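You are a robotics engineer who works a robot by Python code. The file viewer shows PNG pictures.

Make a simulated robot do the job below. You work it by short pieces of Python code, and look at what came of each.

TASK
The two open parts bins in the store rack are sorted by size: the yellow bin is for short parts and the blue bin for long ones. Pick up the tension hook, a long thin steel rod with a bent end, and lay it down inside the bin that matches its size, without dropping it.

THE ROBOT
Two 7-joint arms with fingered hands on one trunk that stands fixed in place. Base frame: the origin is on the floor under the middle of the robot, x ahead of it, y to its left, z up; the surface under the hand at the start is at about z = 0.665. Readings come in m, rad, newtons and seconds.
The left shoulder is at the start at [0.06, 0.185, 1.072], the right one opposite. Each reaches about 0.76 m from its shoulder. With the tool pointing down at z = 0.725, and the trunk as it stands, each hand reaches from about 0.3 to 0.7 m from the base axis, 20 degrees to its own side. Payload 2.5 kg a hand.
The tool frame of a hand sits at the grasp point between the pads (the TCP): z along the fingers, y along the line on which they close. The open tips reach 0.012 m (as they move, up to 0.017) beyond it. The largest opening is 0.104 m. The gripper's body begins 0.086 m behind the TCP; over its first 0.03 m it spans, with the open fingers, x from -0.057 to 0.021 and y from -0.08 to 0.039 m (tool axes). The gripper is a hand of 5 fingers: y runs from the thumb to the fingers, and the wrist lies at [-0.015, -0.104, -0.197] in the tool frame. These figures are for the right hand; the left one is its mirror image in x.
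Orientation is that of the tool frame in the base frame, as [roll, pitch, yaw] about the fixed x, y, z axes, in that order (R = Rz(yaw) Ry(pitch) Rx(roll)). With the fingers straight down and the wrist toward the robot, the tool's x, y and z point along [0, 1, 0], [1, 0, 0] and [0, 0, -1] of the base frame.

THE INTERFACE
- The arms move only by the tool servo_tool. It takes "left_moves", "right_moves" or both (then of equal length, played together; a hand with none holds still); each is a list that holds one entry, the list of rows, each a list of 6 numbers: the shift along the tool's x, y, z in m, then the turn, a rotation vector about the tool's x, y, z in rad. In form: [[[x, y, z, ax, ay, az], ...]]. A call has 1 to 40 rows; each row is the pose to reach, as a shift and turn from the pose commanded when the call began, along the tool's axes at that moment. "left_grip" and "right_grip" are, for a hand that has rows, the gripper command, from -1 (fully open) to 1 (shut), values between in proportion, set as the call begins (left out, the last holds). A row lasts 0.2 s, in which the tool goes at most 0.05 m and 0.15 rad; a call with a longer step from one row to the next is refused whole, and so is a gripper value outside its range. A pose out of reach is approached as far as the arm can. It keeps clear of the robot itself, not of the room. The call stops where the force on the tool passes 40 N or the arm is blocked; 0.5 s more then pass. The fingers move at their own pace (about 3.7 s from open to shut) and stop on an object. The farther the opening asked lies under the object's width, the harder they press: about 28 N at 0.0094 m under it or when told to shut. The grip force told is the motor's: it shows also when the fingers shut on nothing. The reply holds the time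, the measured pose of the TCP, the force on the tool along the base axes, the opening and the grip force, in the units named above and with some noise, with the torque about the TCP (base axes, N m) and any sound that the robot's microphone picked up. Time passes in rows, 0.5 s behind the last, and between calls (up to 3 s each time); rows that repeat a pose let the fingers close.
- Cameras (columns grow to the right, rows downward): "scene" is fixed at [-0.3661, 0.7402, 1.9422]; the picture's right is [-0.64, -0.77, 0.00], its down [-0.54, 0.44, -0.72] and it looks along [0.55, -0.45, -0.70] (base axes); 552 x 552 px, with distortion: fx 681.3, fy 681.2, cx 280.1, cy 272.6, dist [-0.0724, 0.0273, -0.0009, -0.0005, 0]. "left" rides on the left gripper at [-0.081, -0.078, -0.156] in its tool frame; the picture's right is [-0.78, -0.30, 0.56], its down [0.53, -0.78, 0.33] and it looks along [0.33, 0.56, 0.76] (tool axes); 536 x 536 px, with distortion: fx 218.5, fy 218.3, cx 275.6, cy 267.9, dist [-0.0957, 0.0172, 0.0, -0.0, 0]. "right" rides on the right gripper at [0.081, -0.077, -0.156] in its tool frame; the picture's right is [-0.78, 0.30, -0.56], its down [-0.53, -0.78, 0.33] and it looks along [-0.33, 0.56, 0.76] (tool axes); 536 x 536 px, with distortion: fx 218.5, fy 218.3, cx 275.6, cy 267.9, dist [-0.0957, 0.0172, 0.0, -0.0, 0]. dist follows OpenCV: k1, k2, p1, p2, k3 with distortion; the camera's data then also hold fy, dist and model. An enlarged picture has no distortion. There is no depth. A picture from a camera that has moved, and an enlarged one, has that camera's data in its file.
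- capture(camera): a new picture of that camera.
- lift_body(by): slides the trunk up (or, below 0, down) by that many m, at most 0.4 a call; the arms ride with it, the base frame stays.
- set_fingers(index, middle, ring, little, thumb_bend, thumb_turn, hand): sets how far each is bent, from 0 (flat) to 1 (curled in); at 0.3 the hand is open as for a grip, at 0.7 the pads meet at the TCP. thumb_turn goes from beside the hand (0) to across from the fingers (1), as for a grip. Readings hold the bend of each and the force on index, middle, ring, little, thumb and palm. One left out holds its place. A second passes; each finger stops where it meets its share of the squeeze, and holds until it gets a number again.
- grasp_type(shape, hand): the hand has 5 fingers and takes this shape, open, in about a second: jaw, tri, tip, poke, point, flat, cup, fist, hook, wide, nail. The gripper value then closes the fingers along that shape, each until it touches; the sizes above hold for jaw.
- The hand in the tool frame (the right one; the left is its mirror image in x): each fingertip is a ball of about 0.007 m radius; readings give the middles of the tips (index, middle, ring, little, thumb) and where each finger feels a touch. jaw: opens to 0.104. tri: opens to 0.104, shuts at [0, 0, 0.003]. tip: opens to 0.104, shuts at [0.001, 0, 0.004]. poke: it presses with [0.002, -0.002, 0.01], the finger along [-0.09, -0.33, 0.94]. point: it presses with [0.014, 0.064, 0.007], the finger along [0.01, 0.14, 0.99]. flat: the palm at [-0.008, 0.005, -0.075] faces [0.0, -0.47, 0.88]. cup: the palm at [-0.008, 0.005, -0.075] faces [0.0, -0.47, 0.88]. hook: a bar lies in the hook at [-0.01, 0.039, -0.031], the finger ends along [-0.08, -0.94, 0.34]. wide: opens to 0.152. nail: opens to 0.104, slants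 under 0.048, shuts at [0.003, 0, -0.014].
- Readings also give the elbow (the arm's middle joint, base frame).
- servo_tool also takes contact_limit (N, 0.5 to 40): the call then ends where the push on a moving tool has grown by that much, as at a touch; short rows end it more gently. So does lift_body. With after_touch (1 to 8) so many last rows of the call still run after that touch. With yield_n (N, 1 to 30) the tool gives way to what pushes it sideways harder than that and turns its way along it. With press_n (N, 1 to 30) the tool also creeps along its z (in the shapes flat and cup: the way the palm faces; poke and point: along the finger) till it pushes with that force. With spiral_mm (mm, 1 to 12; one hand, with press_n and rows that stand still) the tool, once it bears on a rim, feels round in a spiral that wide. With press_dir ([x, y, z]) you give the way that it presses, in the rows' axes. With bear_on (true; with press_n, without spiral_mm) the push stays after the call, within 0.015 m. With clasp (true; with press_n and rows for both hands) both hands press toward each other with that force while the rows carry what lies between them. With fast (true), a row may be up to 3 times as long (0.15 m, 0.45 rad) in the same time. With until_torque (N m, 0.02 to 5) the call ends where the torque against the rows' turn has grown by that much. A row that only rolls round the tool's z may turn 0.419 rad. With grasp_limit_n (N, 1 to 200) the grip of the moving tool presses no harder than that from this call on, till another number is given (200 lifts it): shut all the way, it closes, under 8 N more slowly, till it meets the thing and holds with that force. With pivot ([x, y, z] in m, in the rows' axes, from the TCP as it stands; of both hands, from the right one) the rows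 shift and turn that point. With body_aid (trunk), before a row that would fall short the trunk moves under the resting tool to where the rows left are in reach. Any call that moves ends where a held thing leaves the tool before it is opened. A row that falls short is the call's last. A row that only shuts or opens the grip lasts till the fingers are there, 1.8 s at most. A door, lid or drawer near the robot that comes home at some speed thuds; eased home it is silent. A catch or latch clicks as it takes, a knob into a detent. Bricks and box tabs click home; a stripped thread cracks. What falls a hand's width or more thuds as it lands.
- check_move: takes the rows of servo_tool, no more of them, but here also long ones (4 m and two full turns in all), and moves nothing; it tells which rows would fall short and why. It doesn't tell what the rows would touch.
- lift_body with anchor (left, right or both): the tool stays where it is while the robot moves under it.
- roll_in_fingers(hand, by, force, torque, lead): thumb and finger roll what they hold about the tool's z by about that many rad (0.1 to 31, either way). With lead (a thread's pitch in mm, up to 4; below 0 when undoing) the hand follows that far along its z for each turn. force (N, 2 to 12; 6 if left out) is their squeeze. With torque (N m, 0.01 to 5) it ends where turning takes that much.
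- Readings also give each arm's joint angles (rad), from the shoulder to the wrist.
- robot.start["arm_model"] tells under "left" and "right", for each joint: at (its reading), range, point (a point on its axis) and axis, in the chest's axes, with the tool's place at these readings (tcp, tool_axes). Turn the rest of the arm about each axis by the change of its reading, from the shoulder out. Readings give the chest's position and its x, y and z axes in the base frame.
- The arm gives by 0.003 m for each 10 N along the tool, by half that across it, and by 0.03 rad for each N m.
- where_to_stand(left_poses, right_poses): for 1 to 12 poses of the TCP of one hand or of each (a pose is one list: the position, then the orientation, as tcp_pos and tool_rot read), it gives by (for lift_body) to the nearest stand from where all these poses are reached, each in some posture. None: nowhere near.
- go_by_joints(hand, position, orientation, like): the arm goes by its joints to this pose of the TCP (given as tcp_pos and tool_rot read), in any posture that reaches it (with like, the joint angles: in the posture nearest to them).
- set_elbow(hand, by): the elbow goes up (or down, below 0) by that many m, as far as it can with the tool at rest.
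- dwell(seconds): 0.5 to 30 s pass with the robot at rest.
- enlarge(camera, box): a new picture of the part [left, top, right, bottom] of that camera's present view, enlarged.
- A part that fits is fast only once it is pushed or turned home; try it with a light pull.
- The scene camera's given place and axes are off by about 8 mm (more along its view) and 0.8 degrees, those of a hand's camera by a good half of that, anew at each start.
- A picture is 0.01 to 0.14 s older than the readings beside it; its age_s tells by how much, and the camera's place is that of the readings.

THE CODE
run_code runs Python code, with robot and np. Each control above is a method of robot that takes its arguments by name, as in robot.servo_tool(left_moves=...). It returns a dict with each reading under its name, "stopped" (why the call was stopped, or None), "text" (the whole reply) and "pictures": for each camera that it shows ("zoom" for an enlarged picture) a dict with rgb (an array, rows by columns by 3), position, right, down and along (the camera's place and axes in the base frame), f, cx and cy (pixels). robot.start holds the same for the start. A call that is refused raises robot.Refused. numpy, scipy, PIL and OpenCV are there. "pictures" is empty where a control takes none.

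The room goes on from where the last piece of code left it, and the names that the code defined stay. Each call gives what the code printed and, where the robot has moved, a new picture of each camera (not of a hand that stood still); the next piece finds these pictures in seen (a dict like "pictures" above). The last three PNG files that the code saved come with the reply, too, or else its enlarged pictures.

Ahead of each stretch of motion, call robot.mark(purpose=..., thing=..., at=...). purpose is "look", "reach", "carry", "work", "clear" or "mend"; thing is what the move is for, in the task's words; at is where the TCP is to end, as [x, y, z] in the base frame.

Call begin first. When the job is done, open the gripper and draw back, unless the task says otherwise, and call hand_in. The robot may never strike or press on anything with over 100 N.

Request:
begin()

```text
The code runs in /workdir/runs/start0.
time_s: 0.0
left_tcp_pos: [0.3615, 0.2562, 1.0668]
left_tool_rot: [-3.141, 0.001, 1.572]
left_ft_force: [-0.4, -0.7, 0.0]
left_wrist_torque: [-0.03, -0.02, 0.0]
left_width: 0.1037
left_grasp_force: 0.1
left_shape: jaw
left_bend: [0.3, 0.3, 0.3, 0.3, 0.3, 0.97]
left_finger forces: [0.0, 0.1, 0.1, 0.0, 0.0, 0.1]
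left_fingertips: [[-0.0064, 0.0569, 0.0036], [0.01, 0.0594, 0.0041], [0.0283, 0.0603, 0.0], [0.0422, 0.057, -0.0187], [0.0001, -0.0601, 0.0014]]
left_joint angles: [1.396, 1.147, -0.464, 2.15, 1.482, -2.011, 0.806]
left_elbow: [0.1819, 0.4274, 1.0704]
right_tcp_pos: [0.3656, -0.1152, 1.0136]
right_tool_rot: [3.14, 0.0, 1.573]
right_ft_force: [-0.4, 0.3, 0.1]
right_wrist_torque: [0.0, -0.01, 0.01]
right_width: 0.1036
right_grasp_force: 0.1
right_shape: jaw
right_bend: [0.3, 0.3, 0.3, 0.3, 0.3, 0.97]
right_finger forces: [0.1, 0.1, 0.1, 0.0, 0.0, 0.0]
right_fingertips: [[0.006, 0.0584, 0.0021], [-0.011, 0.0586, 0.0035], [-0.0275, 0.059, -0.0004], [-0.0426, 0.0561, -0.0194], [0.0003, -0.0592, 0.0027]]
right_joint angles: [1.567, 0.752, -0.899, 2.311, 1.337, -2.011, 1.346]
right_elbow: [0.2711, -0.3618, 1.0837]
trunk travel left (down, up): [-0.467, 0.473]
chest position: [0.0008, -0.0004, 1.0723]
chest axes: [[1.0, 0.0, 0.0], [0.0, 1.0, 0.0], [0.0, 0.0, 1.0]]
at 0 s; pictures: scene, right, left
```

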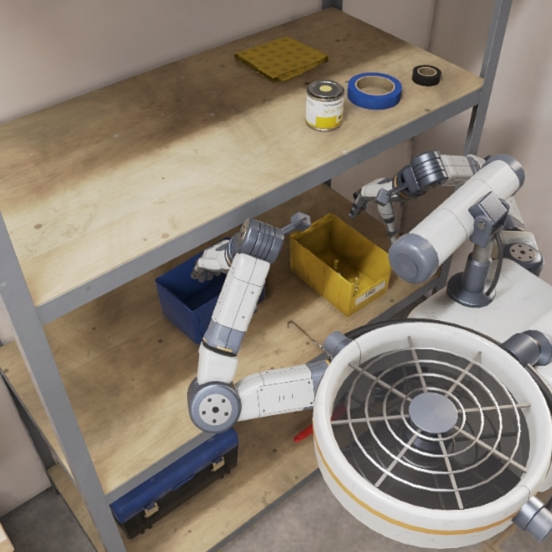

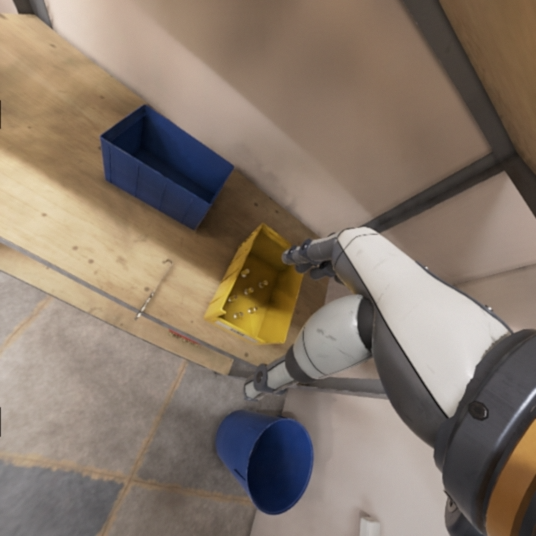

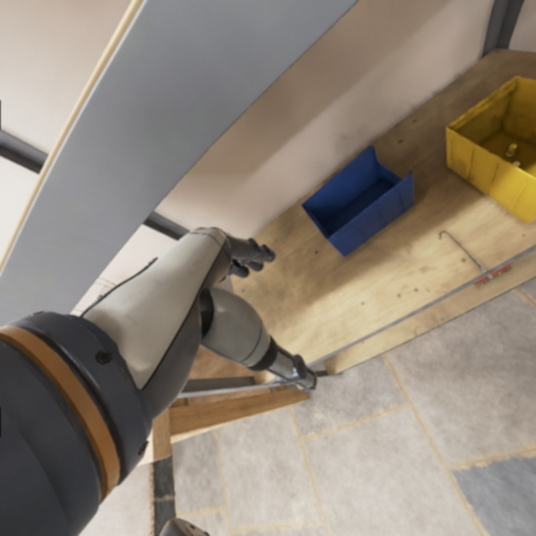

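```python
import json
from PIL import Image
S=robot.start
print(S.keys())
for k,p in S['pictures'].items():
    print(k,{a:(b if a!='rgb' else b.shape) for a,b in p.items()})
print(S['arm_model'])
z1=robot.enlarge(camera='scene',box=[255,290,375,410])
z2=robot.enlarge(camera='right',box=[105,235,205,335])
z3=robot.enlarge(camera='left',box=[420,205,520,305])
print(z1['text'])
for z in (z1,z2,z3):
    p=z['pictures']['zoom']
    print({a:(b if a!='rgb' else b.shape) for a,b in p.items()})
```

```text
dict_keys(['stopped', 'text', 'time_s', 'left_tcp_pos', 'left_tool_rot', 'left_ft_force', 'left_wrist_torque', 'left_width', 'left_grasp_force', 'left_shape', 'left_bend', 'left_finger forces', 'left_fingertips', 'left_joint angles', 'left_elbow', 'right_tcp_pos', 'right_tool_rot', 'right_ft_force', 'right_wrist_torque', 'right_width', 'right_grasp_force', 'right_shape', 'right_bend', 'right_finger forces', 'right_fingertips', 'right_joint angles', 'right_elbow', 'trunk travel left (down, up)', 'chest position', 'chest axes', 'pictures', 'arm_model'])
scene {'position': array([-0.3661,  0.7402,  1.9422]), 'right': array([-0.6354, -0.7721,  0.    ]), 'down': array([-0.5392,  0.4437, -0.7159]), 'along': array([ 0.5527, -0.4549, -0.6983]), 'f': 681.3, 'cx': 280.1, 'cy': 272.6, 'fy': 681.2, 'dist': array([-0.0724,  0.0273, -0.0009, -0.0005,  0.    ]), 'model': 'radial', 'age_s': 0.115, 'rgb': (552, 552, 3)}
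right {'position': array([ 0.2873, -0.0341,  1.1722]), 'right': array([ 0.2977, -0.7753,  0.5571]), 'down': array([-0.7761, -0.5363, -0.3317]), 'along': array([ 0.556 , -0.3336, -0.7613]), 'f': 218.5, 'cx': 275.6, 'cy': 267.9, 'fy': 218.3, 'dist': array([-0.0957,  0.0172,  0.    , -0.    ,  0.    ]), 'model': 'radial', 'age_s': 0.101, 'rgb': (536, 536, 3)}
left {'position': array([0.2837, 0.1734, 1.2212]), 'right': array([-0.2954, -0.7755, -0.558 ]), 'down': array([-0.7772,  0.5347, -0.3317]), 'along': array([ 0.5556,  0.3357, -0.7607]), 'f': 218.5, 'cx': 275.6, 'cy': 267.9, 'fy': 218.3, 'dist': array([-0.0957,  0.0172,  0.    , -0.    ,  0.    ]), 'model': 'radial', 'age_s': 0.097, 'rgb': (536, 536, 3)}
{'left': {'at': [1.39644, 1.14738, -0.46408, 2.15007, 1.48144, -2.0101, 0.80582], 'range': [[-1.15192, 2.96706], [-0.40143, 2.56563], [-2.56563, 2.56563], [0.03491, 2.51327], [-2.86234, 2.86234], [-2.00713, 2.00713], [-3.00197, 3.00197]], 'point': [[0.06, 0.1262, 0.0], [0.06, 0.185, 0.0], [0.0928, 0.2588, -0.0058], [0.1804, 0.4275, -0.003], [0.2136, 0.3864, 0.0643], [0.2569, 0.271, 0.191], [0.29, 0.271, 0.1471]], 'axis': [[0.0, -1.0, 0.0], [0.1735, 0.0, 0.9848], [-0.4046, -0.9117, 0.0713], [0.7253, -0.3673, -0.5823], [-0.2447, 0.653, -0.7168], [-0.5762, -0.6925, -0.4341], [-0.6017, -0.0001, 0.7987]], 'slides': [False, False, False, False, False, False, False], 'tcp': [0.3613, 0.256, -0.0063], 'tool_axes': [[0.0, 1.0, 0.0], [1.0, 0.0, -0.0001], [-0.0001, 0.0, -1.0]]}, 'right': {'at': [1.56661, 0.75206, -0.89797, 2.31047, 1.33692, -2.0101, 1.34617], 'range': [[-1.15192, 2.96706], [-0.40143, 2.56563], [-2.56563, 2.56563], [0.03491, 2.51327], [-2.86234, 2.86234], [-2.00713, 2.00713], [-3.00197, 3.00197]], 'point': [[0.06, -0.1262, 0.0], [0.06, -0.185, 0.0], [0.1192, -0.2403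, -0.0003], [0.2679, -0.358, 0.0116], [0.278, -0.287, 0.0582], [0.2611, -0.131, 0.1397], [0.2942, -0.131, 0.0958]], 'axis': [[0.0, -1.0, 0.0], [-0.0043, 0.0, -1.0], [0.7303, -0.6832, -0.0031], [-0.4224, -0.4551, 0.7839], [-0.0957, 0.8824, 0.4607], [0.7789, -0.2218, 0.5866], [0.6017, 0.0003, -0.7987]], 'slides': [False, False, False, False, False, False, False], 'tcp': [0.3655, -0.116, -0.0576], 'tool_axes': [[-0.001, 1.0, -0.0003], [1.0, 0.001, -0.0002], [-0.0002, -0.0003, -1.0]]}}
4.57 times; it has an f, cx and cy of its own
{'position': array([-0.3661,  0.7402,  1.9422]), 'right': array([-0.6354, -0.7721,  0.    ]), 'down': array([-0.5392,  0.4437, -0.7159]), 'along': array([ 0.5527, -0.4549, -0.6983]), 'f': 3114.6, 'cx': 115.4, 'cy': -79.6, 'age_s': 0.115, 'rgb': (552, 552, 3)}
{'position': array([ 0.2873, -0.0341,  1.1722]), 'right': array([ 0.2977, -0.7753,  0.5571]), 'down': array([-0.7761, -0.5363, -0.3317]), 'along': array([ 0.556 , -0.3336, -0.7613]), 'f': 1052.1, 'cx': 879.3, 'cy': 179.1, 'age_s': 0.101, 'rgb': (536, 536, 3)}
{'position': array([0.2837, 0.1734, 1.2212]), 'right': array([-0.2954, -0.7755, -0.558 ]), 'down': array([-0.7772,  0.5347, -0.3317]), 'along': array([ 0.5556,  0.3357, -0.7607]), 'f': 938.9, 'cx': -647.4, 'cy': 330.7, 'age_s': 0.097, 'rgb': (536, 536, 3)}
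at 0 s; pictures: 002_zoom.png, 003_zoom.png, 004_zoom.png
```

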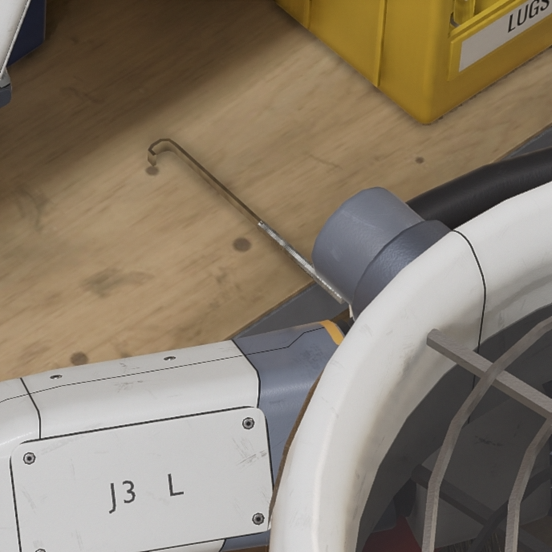

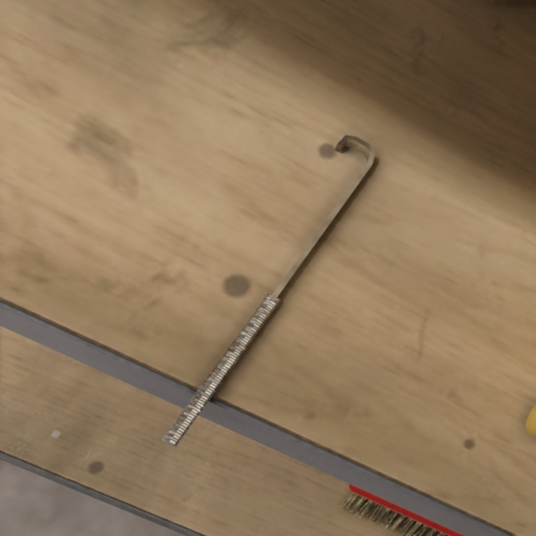

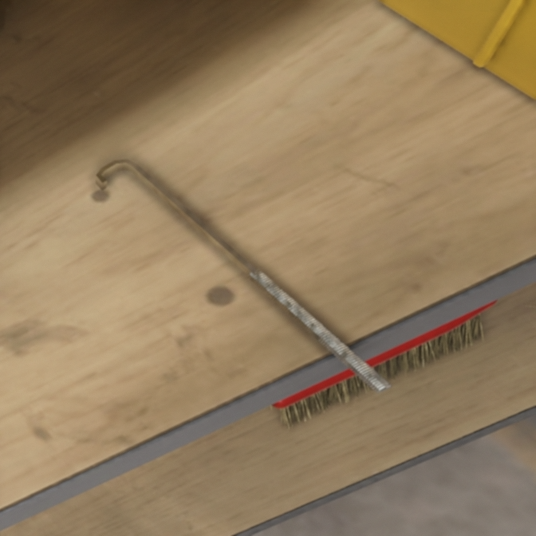

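```python
import cv2
from scipy.spatial.transform import Rotation as Rot
def ray(p,u,v):
    if 'dist' in p and p['dist'] is not None:
        K=np.array([[p['f'],0,p['cx']],[0,p.get('fy',p['f']),p['cy']],[0,0,1]])
        x,y=cv2.undistortPointsIter(np.array([[[u,v]]],float),K,np.array(p['dist']),None,None,(3,100,1e-9))[0,0]
    else:
        x,y=(u-p['cx'])/p['f'],(v-p['cy'])/p['f']
    d=x*np.array(p['right'])+y*np.array(p['down'])+np.array(p['along'])
    return np.array(p['position']),d/np.linalg.norm(d)
def onz(p,u,v,z):
    o,d=ray(p,u,v); return o+d*(z-o[2])/d[2]
def tri(*obs):
    A=np.zeros((3,3));b=np.zeros(3);rs=[]
    for p,u,v in obs:
        o,d=ray(p,u,v);M=np.eye(3)-np.outer(d,d);A+=M;b+=M@o;rs.append((o,M))
    X=np.linalg.solve(A,b)
    return X.round(4),[round(float(np.linalg.norm(M@(X-o))),4) for o,M in rs]
def proj(p,X):
    q=np.array(X)-p['position'];x,y,z=q@p['right'],q@p['down'],q@p['along'];x/=z;y/=z
    if 'dist' in p:
        k1,k2,p1,p2,k3=p['dist'];r2=x*x+y*y;s=1+k1*r2+k2*r2*r2
        x,y=x*s+2*p1*x*y+p2*(r2+2*x*x),y*s+p1*(r2+2*y*y)+2*p2*x*y
    return np.array([p['f']*x+p['cx'],p.get('fy',p['f'])*y+p['cy']])
Zs,Zr,Zl=[z['pictures']['zoom'] for z in (z1,z2,z3)]
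pts={'knot':[(241,244),(236,285),(220,296)],'knot2':[(152,170),(326,151),(100,196)],'thread0':[(260,224),(273,298),(256,274)],'bend':[(168,143),(372,158),(127,163)],'tip':[(153,163),(340,149),(101,186)],'end':[None,(169,442),(385,387)]}
for k,v in pts.items():
    obs=[(p,*q) for p,q in zip((Zs,Zr,Zl),v) if q]
    print(k,tri(*obs),tri(*obs[-2:]),[onz(*o,0.667).round(4) for o in obs])
b1=robot.enlarge(camera='scene',box=[145,225,285,365])
b2=robot.enlarge(camera='right',box=[90,90,245,245])
b3=robot.enlarge(camera='left',box=[290,135,425,270])
```

```text
knot (array([0.4218, 0.0018, 0.6547]), [0.0048, 0.0035, 0.0076]) (array([0.4154, 0.0031, 0.6835]), [0.0007, 0.0007]) [array([0.4113, 0.0141, 0.667 ]), array([0.419 , 0.0044, 0.667 ]), array([ 0.4202, -0.0022,  0.667 ])]
knot2 (array([0.493 , 0.0059, 0.6558]), [0.0051, 0.004, 0.0073]) (array([0.4838, 0.0072, 0.6842]), [0.0003, 0.0003]) [array([0.4811, 0.0172, 0.667 ]), array([0.4903, 0.0086, 0.667 ]), array([0.4905, 0.0018, 0.667 ])]
thread0 (array([ 0.4228, -0.0132,  0.659 ]), [0.0051, 0.0032, 0.0078]) (array([ 0.4161, -0.0114,  0.6879]), [0.0005, 0.0005]) [array([ 0.4153, -0.0027,  0.667 ]), array([ 0.4212, -0.0104,  0.667 ]), array([ 0.4218, -0.0187,  0.667 ])]
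bend (array([ 0.5001, -0.012 ,  0.6591]), [0.0053, 0.0038, 0.0074]) (array([ 0.4903, -0.01  ,  0.6877]), [0.0004, 0.0004]) [array([ 0.4905, -0.002 ,  0.667 ]), array([ 0.4986, -0.0089,  0.667 ]), array([ 0.4987, -0.0172,  0.667 ])]
tip (array([0.4977, 0.0017, 0.6546]), [0.0052, 0.0041, 0.0071]) (array([0.4886, 0.0032, 0.6826]), [0.0004, 0.0004]) [array([0.4846, 0.0136, 0.667 ]), array([0.4946, 0.0044, 0.667 ]), array([ 0.4949, -0.0018,  0.667 ])]
end (array([ 0.3527, -0.012 ,  0.6882]), [0.0014, 0.0014]) (array([ 0.3527, -0.012 ,  0.6882]), [0.0014, 0.0014]) [array([ 0.354, -0.011,  0.667]), array([ 0.3569, -0.0194,  0.667 ])]
at 0 s; pictures: 005_zoom.png, 006_zoom.png, 007_zoom.png
```

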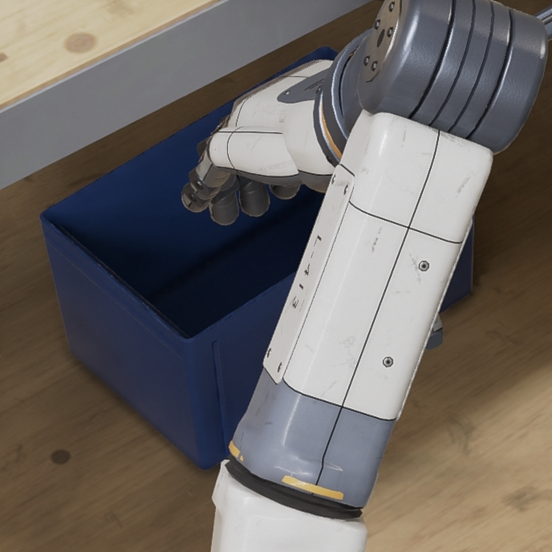

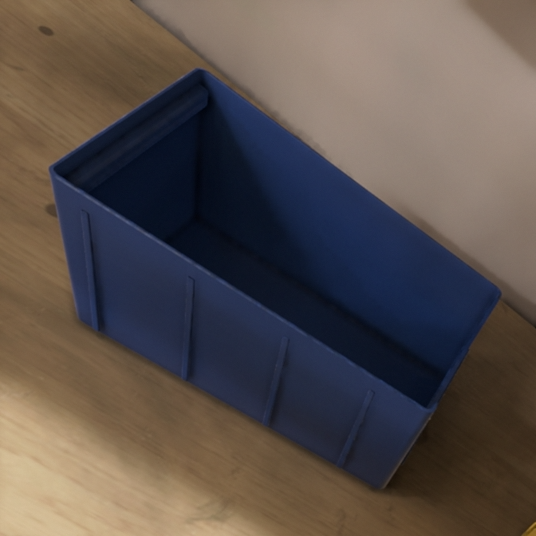

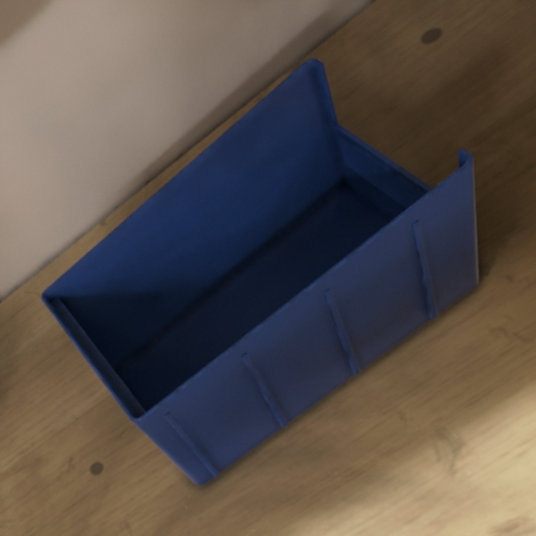

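```python
Bs,Br,Bl=[z['pictures']['zoom'] for z in (b1,b2,b3)]
bp={'near-left top':[(187,340),(52,168),(137,421)],'far-left top':[(42,214),(200,69),(43,295)],'far-right top':[(326,47),(500,291),(316,59)],'near-right top':[None,(430,412),(472,158)],'near-left bot':[(206,468),(81,322),(200,486)],'near-right bot':[None,(381,489),(478,287)],'knot':[(60,457),None,(97,468)]}
for k,v in bp.items():
    obs=[(p,*q) for p,q in zip((Bs,Br,Bl),v) if q]
    print(k,tri(*obs),tri(*obs[-2:]),[onz(*o,0.665 if 'top' not in k else 0.775).round(3) for o in obs])
P=S['pictures']
for k in P: Image.fromarray(P[k]['rgb']).resize((1104,1104) if k=='scene' else (1072,1072),Image.LANCZOS).save(k+'_big.png')
```

```text
near-left top (array([0.5814, 0.2209, 0.7905]), [0.0061, 0.0061, 0.0069]) (array([0.568 , 0.2118, 0.8127]), [0.0015, 0.0015]) [array([0.588, 0.219, 0.775]), array([0.6  , 0.238, 0.775]), array([0.592, 0.215, 0.775])]
far-left top (array([0.7214, 0.2313, 0.793 ]), [0.006, 0.0059, 0.0068]) (array([0.7017, 0.2217, 0.8141]), [0.0018, 0.0018]) [array([0.732, 0.229, 0.775]), array([0.75 , 0.25 , 0.775]), array([0.739, 0.227, 0.775])]
far-right top (array([0.7369, 0.0042, 0.795 ]), [0.0087, 0.007, 0.0058]) (array([0.723 , 0.0037, 0.8116]), [0.003, 0.003]) [array([0.747, 0.001, 0.775]), array([0.772, 0.007, 0.775]), array([ 0.758, -0.01 ,  0.775])]
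near-right top (array([ 0.5931, -0.0085,  0.8037]), [0.0008, 0.0008]) (array([ 0.5931, -0.0085,  0.8037]), [0.0008, 0.0008]) [array([ 0.618, -0.007,  0.775]), array([ 0.613, -0.021,  0.775])]
near-left bot (array([0.586 , 0.2172, 0.6633]), [0.0039, 0.0042, 0.0062]) (array([0.5735, 0.2095, 0.688 ]), [0.0, 0.0]) [array([0.581, 0.221, 0.665]), array([0.587, 0.221, 0.665]), array([0.586, 0.211, 0.665])]
near-right bot (array([ 0.5942, -0.0058,  0.6839]), [0.0024, 0.0024]) (array([ 0.5942, -0.0058,  0.6839]), [0.0024, 0.0024]) [array([ 0.609, -0.005,  0.665]), array([ 0.602, -0.011,  0.665])]
knot (array([0.6673, 0.2773, 0.6398]), [0.0009, 0.0009]) (array([0.6673, 0.2773, 0.6398]), [0.0009, 0.0009]) [array([0.646, 0.286, 0.665]), array([0.652, 0.273, 0.665])]
at 0 s; pictures: scene_big.png, right_big.png, left_big.png
```

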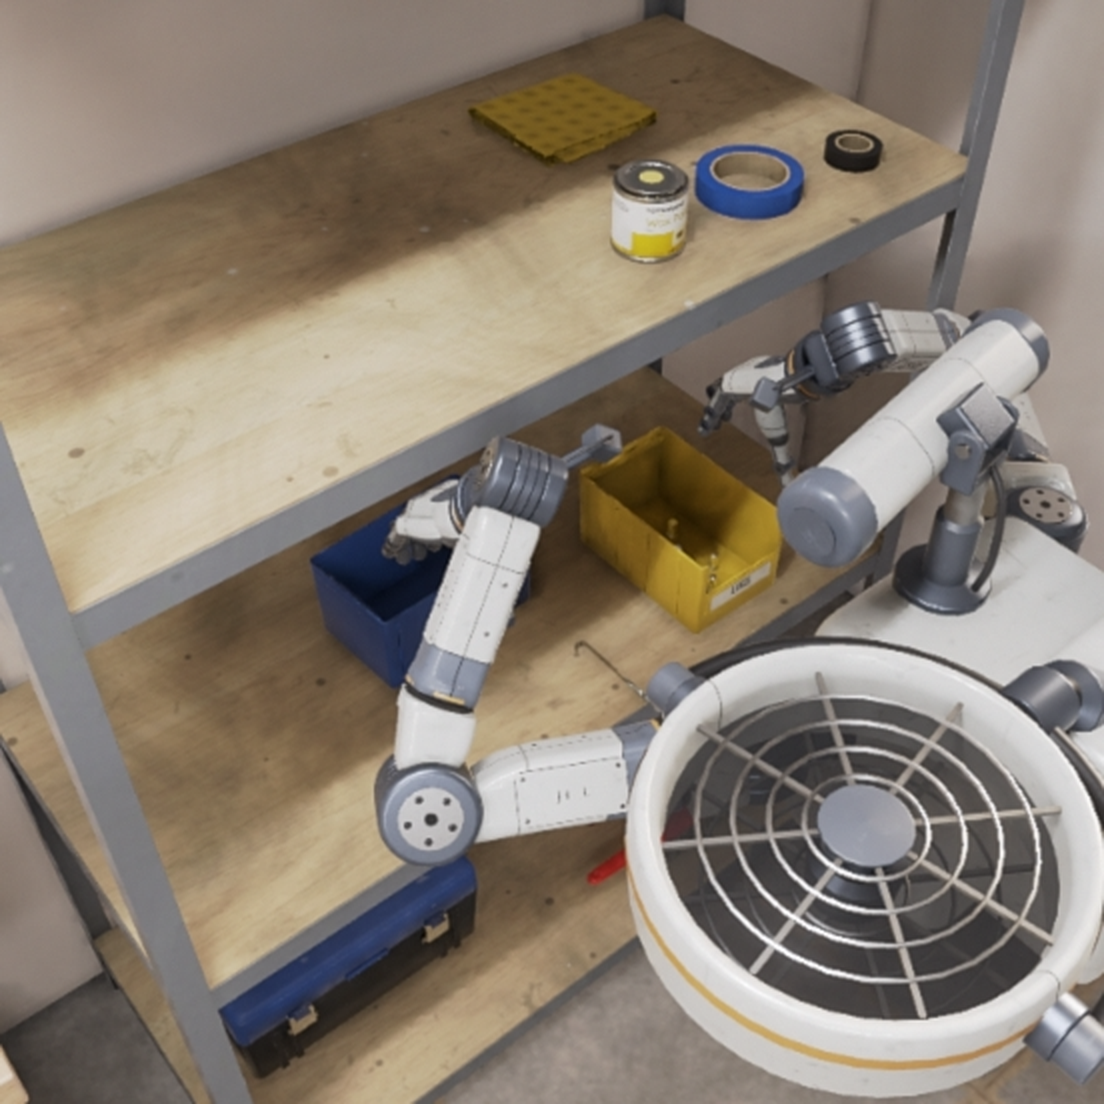

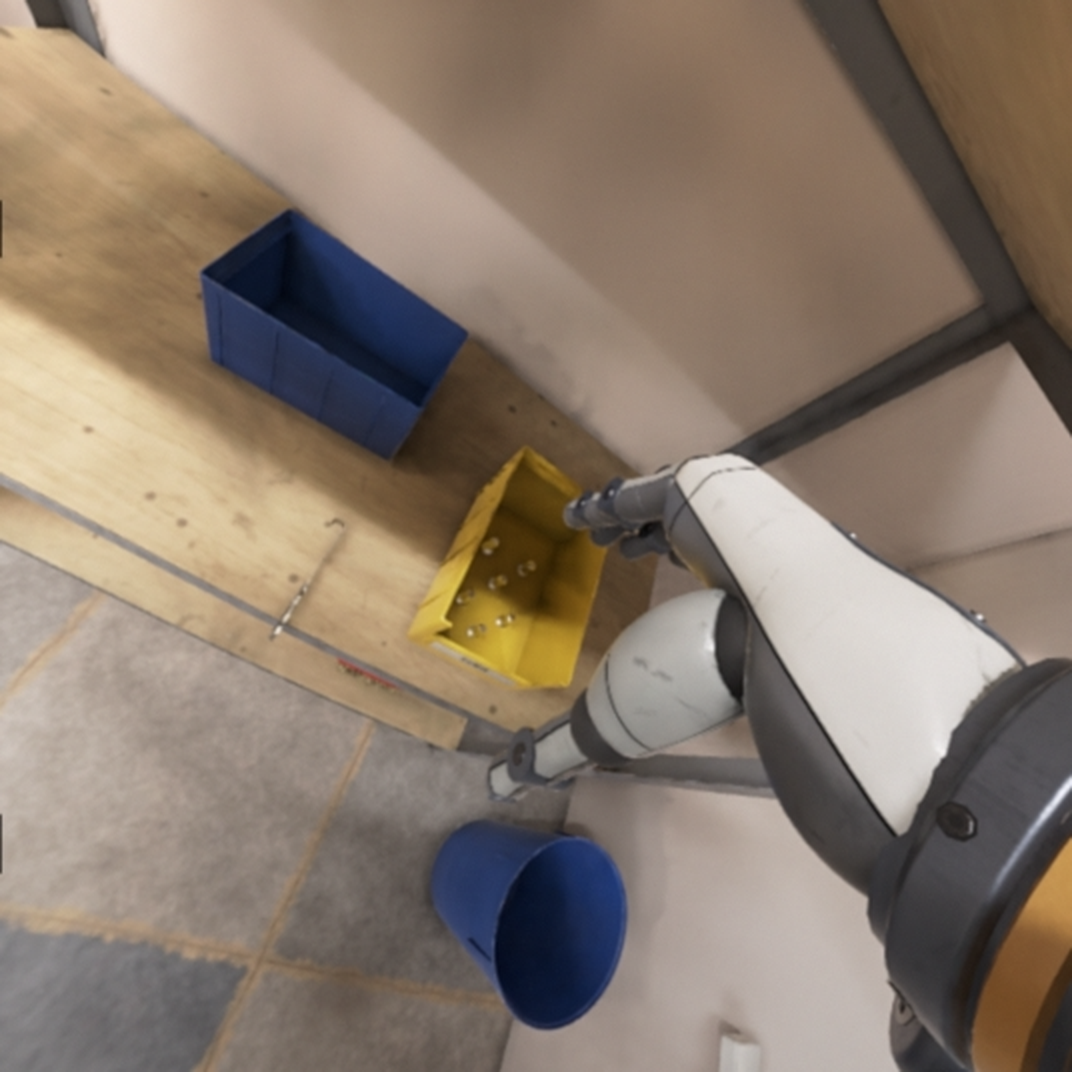

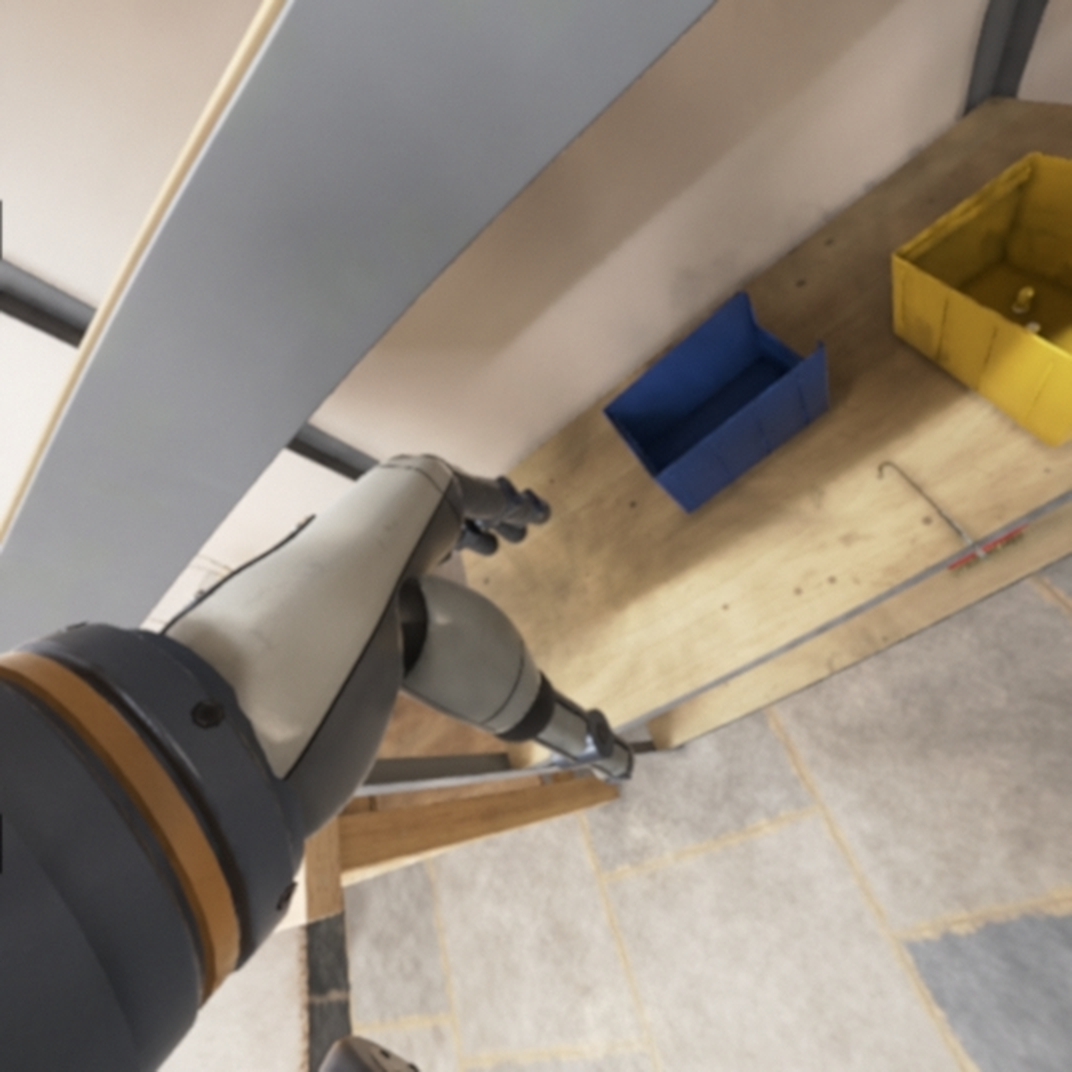

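```python
for x in (0.66,0.67,0.68,0.69,0.70):
    r=robot.where_to_stand(left_poses=[[x,0.11,0.68,np.pi,0,np.pi/2]])
    print(x,r.get('text'))
print(robot.where_to_stand(left_poses=[[0.415,-0.012,0.67,np.pi,0,0],[0.68,0.11,0.68,np.pi,0,np.pi/2]])['text'])
# upper beam
def onx(p,u,v,x):
    o,d=ray(p,u,v); return o+d*(x-o[0])/d[0]
for uv in [(70,615),(85,650),(965,175),(958,207),(210,990),(222,1010)]:
    print(uv,onx(P['scene'],uv[0]/2,uv[1]/2,0.378).round(3))
for uv in [(715,5),(500,215),(310,420),(290,5),(100,330)]:
    print(uv,onx(P['left'],uv[0]/2,uv[1]/2,0.378).round(3))
print('edge',onz(Zr,0,298,0.665),onz(Zr,510,535,0.665),onz(Zl,0,513,0.665),onz(Zl,535,256,0.665))
print('yellow',[onz(P['right'],u/2,v/2,0.79).round(3) for u,v in [(410,637),(526,448),(570,686)]])
h1=robot.enlarge(camera='scene',box=[340,140,460,260])
h2=robot.enlarge(camera='scene',box=[185,190,315,320])
```

```text
0.66 by: -0.2
0.67 by: None
0.68 by: None
0.69 by: None
0.7 by: None
by: None
(70, 615) [0.378 0.591 1.218]
(85, 650) [0.378 0.589 1.178]
(965, 175) [ 0.378 -0.44   1.21 ]
(958, 207) [ 0.378 -0.44   1.171]
(210, 990) [0.378 0.592 0.653]
(222, 1010) [0.378 0.588 0.604]
(715, 5) [0.378 0.127 1.188]
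(500, 215) [0.378 0.175 1.187]
(310, 420) [0.378 0.237 1.186]
(290, 5) [0.378 0.18  1.226]
(100, 330) [0.378 0.242 1.226]
edge [0.3753455  0.06769172 0.665     ] [ 0.37695344 -0.14933025  0.665     ] [0.37610822 0.12962915 0.665     ] [ 0.37869134 -0.09113464  0.665     ]
yellow [array([ 0.39 , -0.111,  0.79 ]), array([ 0.653, -0.129,  0.79 ]), array([ 0.421, -0.282,  0.79 ])]
at 0 s; pictures: scene, 014_zoom.png, 015_zoom.png
```

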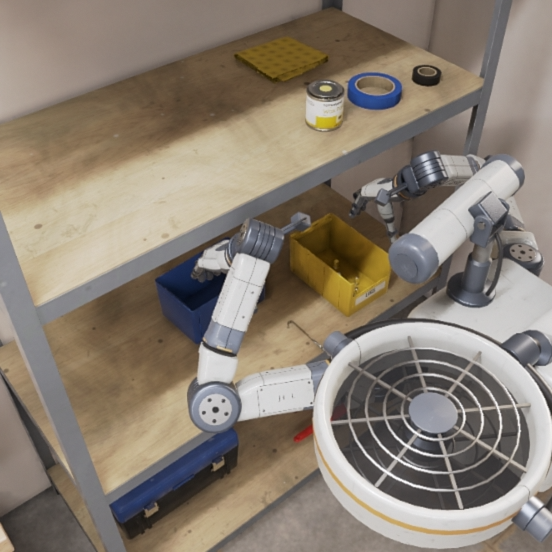

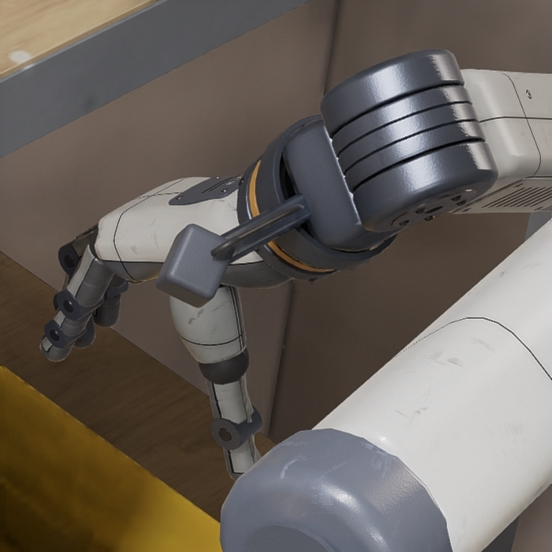

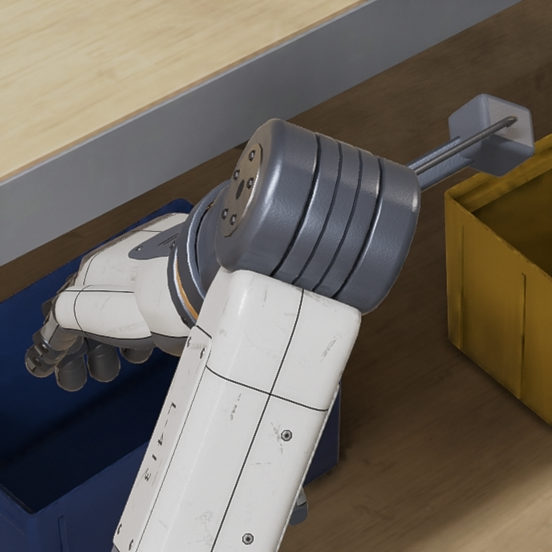

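```python
from scipy.spatial.transform import Slerp
from scipy.optimize import least_squares
AM=S['arm_model']
def fk(side,q,chest=np.zeros(3)):
    m=AM[side];R=np.eye(3);t=np.zeros(3);pts=[]
    for i in range(7):
        a=np.array(m['axis'][i]);a=a/np.linalg.norm(a);p=np.array(m['point'][i])
        pts.append(R@p+t+chest)
        Ri=Rot.from_rotvec(a*(q[i]-m['at'][i])).as_matrix()
        t=R@(p-Ri@p)+t;R=R@Ri
    return R@np.array(m['tcp'])+t+chest,R@np.array(m['tool_axes']).T,np.array(pts)
for e in (0.035,0.1,0.2,0.3,0.4,0.5,0.6,0.7):
    q=np.array(AM['left']['at']);q[3]=e
    _,_,pp=fk('left',q);print(e,np.linalg.norm(pp[5]-pp[1]).round(4))
def RM(rpy): return Rot.from_euler('xyz',rpy).as_matrix()
def rel(p0,R0,p,R): return list(map(float,np.r_[R0.T@(np.array(p)-p0),Rot.from_matrix(R0.T@R).as_rotvec()]))
p0=np.array(S['left_tcp_pos']);R0=RM(S['left_tool_rot'])
Rd=RM([np.pi,0,np.pi/2])
for x in (0.66,0.67,0.68,0.69,0.70,0.72):
    r=robot.check_move(left_moves=[[rel(p0,R0,[0.5,0.11,0.9],Rd),rel(p0,R0,[x,0.11,0.875],Rd)]])
    print(x,r['text'])
```

```text
0.035 0.5306
0.1 0.5313
0.2 0.5313
0.3 0.53
0.4 0.5274
0.5 0.5234
0.6 0.5182
0.7 0.5116
0.66 every row is in reach
left fingertips at the last pose, as now bent (base frame): [[0.718, 0.104, 0.871], [0.719, 0.121, 0.87], [0.72, 0.138, 0.874], [0.717, 0.153, 0.893], [0.601, 0.11, 0.872]]
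0.67 every row is in reach
left fingertips at the last pose, as now bent (base frame): [[0.728, 0.104, 0.871], [0.729, 0.121, 0.87], [0.73, 0.138, 0.874], [0.727, 0.153, 0.893], [0.611, 0.11, 0.872]]
0.68 every row is in reach
left fingertips at the last pose, as now bent (base frame): [[0.738, 0.104, 0.871], [0.739, 0.121, 0.87], [0.74, 0.138, 0.874], [0.737, 0.153, 0.893], [0.621, 0.11, 0.872]]
0.69 every row is in reach
left fingertips at the last pose, as now bent (base frame): [[0.748, 0.104, 0.871], [0.749, 0.121, 0.87], [0.75, 0.138, 0.874], [0.747, 0.153, 0.893], [0.631, 0.11, 0.872]]
0.7 left hand would fall short: row 2 (row 2: the arm is stretched; short by 0.007 m and 0.0 rad; no clear posture reaches the last pose from here; it does with the tool turned by [0.0, -0.262, 0.0] rad about the base axes; with body_aid the robot looks for a place from which the rows are in reach)
left fingertips at the last pose, as now bent (base frame): [[0.758, 0.104, 0.871], [0.759, 0.121, 0.87], [0.76, 0.138, 0.874], [0.757, 0.153, 0.893], [0.641, 0.11, 0.872]]
0.72 left hand would fall short: row 2 (row 2: the arm is stretched; short by 0.027 m and 0.0 rad; no clear posture reaches the last pose from here; it does with the tool turned by [0.0, -0.524, 0.0] rad about the base axes; with body_aid the robot looks for a place from which the rows are in reach)
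left fingertips at the last pose, as now bent (base frame): [[0.778, 0.104, 0.871], [0.779, 0.121, 0.87], [0.78, 0.138, 0.874], [0.777, 0.153, 0.893], [0.661, 0.11, 0.872]]
at 0 s; pictures: scene
```

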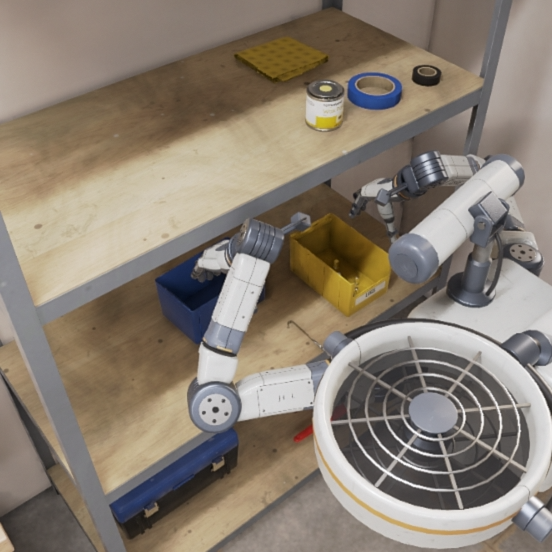

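```python
def zoom(cam,box): return robot.enlarge(camera=cam,box=[int(b) for b in box])['pictures']['zoom']
def zoomat(cam,pic,X,half):
    u,v=proj(pic,X);n=pic['rgb'].shape[0]
    u=min(max(u,half),n-half);v=min(max(v,half),n-half)
    return zoom(cam,[u-half,v-half,u+half,v+half])
V={}
V['L0']=[Zl,Bl,zoom('left',[320,220,450,350]),zoom('left',[400,60,535,195])]
V['R0']=[Zr,Br,zoom('right',[10,160,140,290]),zoom('right',[190,215,330,355])]
V['S']=[Zs,Bs,zoom('scene',[280,205,400,325]),zoom('scene',[60,300,200,440])]
robot.mark(purpose='reach',thing='tension hook',at=[0.3615,0.256,0.897])
r=robot.lift_body(by=-0.17)
print(r['text'])
```

```text
time_s: 2.6
left_tcp_pos: [0.3621, 0.2562, 0.8958]
left_tool_rot: [-3.141, 0.001, 1.572]
left_ft_force: [-0.1, -0.8, -0.2]
left_wrist_torque: [0.02, 0.02, 0.02]
left_width: 0.1037
left_grasp_force: 0.0
left_shape: jaw
left_bend: [0.3, 0.3, 0.3, 0.3, 0.3, 0.97]
left_finger forces: [0.0, 0.1, 0.1, 0.0, 0.0, 0.0]
left_fingertips: [[-0.0064, 0.0569, 0.0036], [0.01, 0.0594, 0.0041], [0.0283, 0.0603, 0.0], [0.0422, 0.057, -0.0187], [0.0001, -0.0601, 0.0014]]
left_joint angles: [1.393, 1.147, -0.461, 2.15, 1.48, -2.011, 0.805]
left_elbow: [0.1802, 0.4273, 0.8994]
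right_tcp_pos: [0.366, -0.1155, 0.8446]
right_tool_rot: [3.14, 0.0, 1.573]
right_ft_force: [0.2, 1.1, -0.5]
right_wrist_torque: [0.0, 0.0, 0.02]
right_width: 0.1036
right_grasp_force: 0.1
right_shape: jaw
right_bend: [0.3, 0.3, 0.3, 0.3, 0.3, 0.97]
right_finger forces: [0.0, 0.0, 0.1, 0.0, 0.1, 0.0]
right_fingertips: [[0.006, 0.0584, 0.0021], [-0.011, 0.0586, 0.0035], [-0.0275, 0.059, -0.0004], [-0.0426, 0.0561, -0.0194], [0.0003, -0.0592, 0.0027]]
right_joint angles: [1.564, 0.75, -0.895, 2.311, 1.335, -2.012, 1.346]
right_elbow: [0.2687, -0.3564, 0.9129]
trunk travel left (down, up): [-0.297, 0.643]
chest position: [0.0001, 0.0002, 0.9027]
chest axes: [[1.0, 0.0, 0.0], [0.0, 1.0, 0.0], [0.0, 0.0, 1.0]]
at 3 s; pictures: scene, right, left, 027_zoom.png, 028_zoom.png, 029_zoom.png
```

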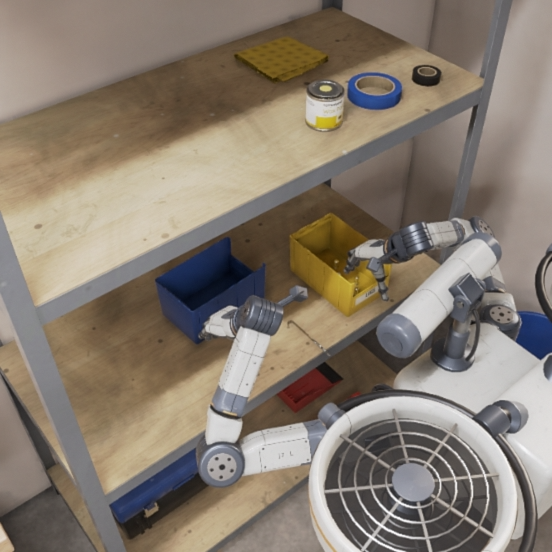

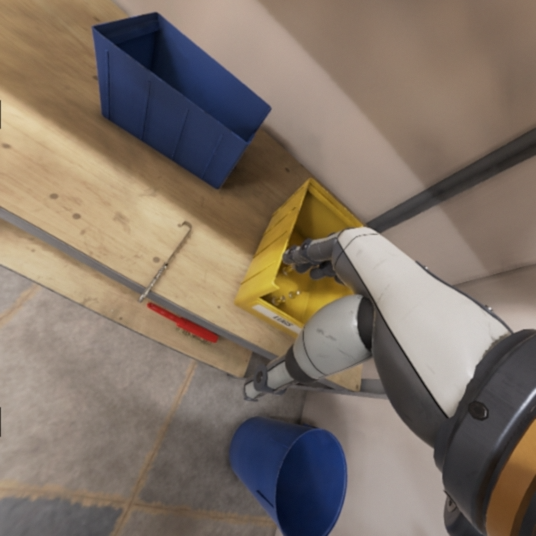

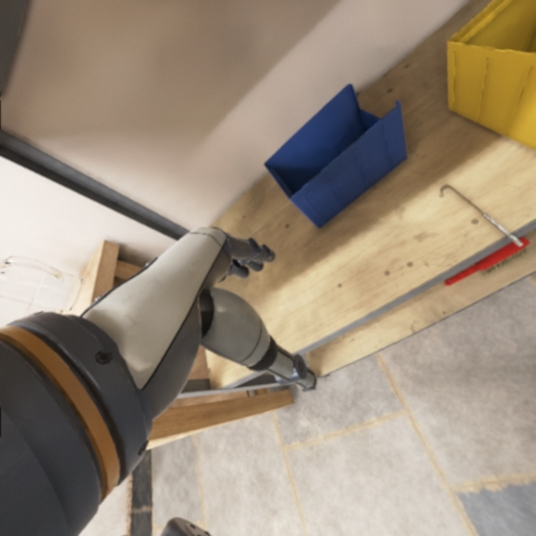

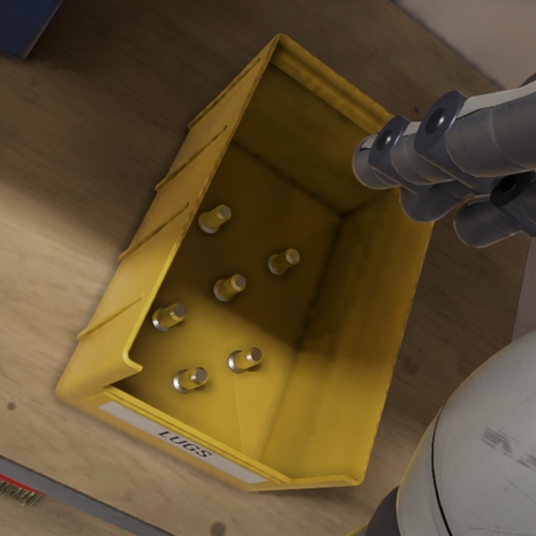

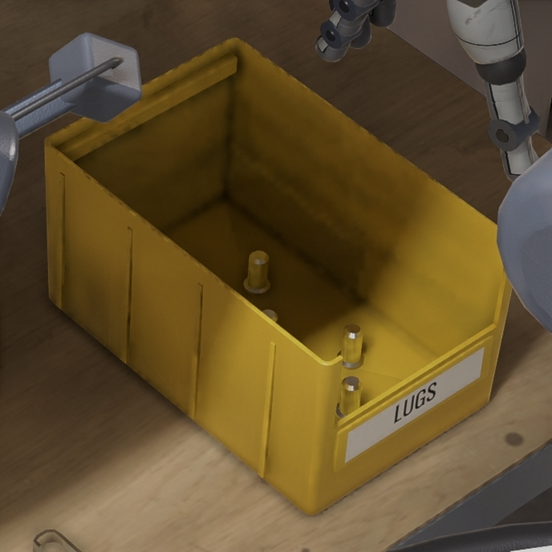

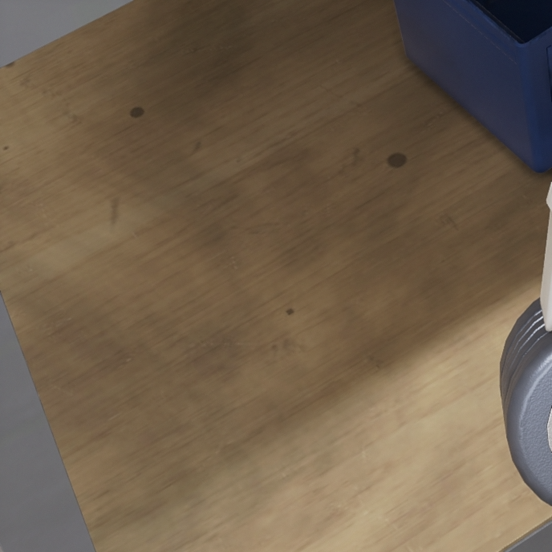

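```python
P1=dict(seen)
Hs1=zoom('scene',[265,295,357,387]);Hr1=zoom('right',[115,210,215,310]);Hl1=zoom('left',[430,165,530,265])
Bs1=zoom('scene',[150,228,272,350]);Br1=zoom('right',[85,5,275,195]);Bl1=zoom('left',[258,78,413,233])
V['L1']=[Hl1,Bl1];V['R1']=[Hr1,Br1];V['S1']=[Hs1,Bs1]
def show(p,name,gam=0.6,s=2):
    im=(255*(p['rgb']/255.)**gam).astype(np.uint8)
    Image.fromarray(im).resize((im.shape[1]*s,im.shape[0]*s),Image.BICUBIC).save(name)
show(Bs1,'a.png');show(Br1,'b.png');show(Bl1,'c.png')
```

```text
at 3 s; pictures: a.png, b.png, c.png
```

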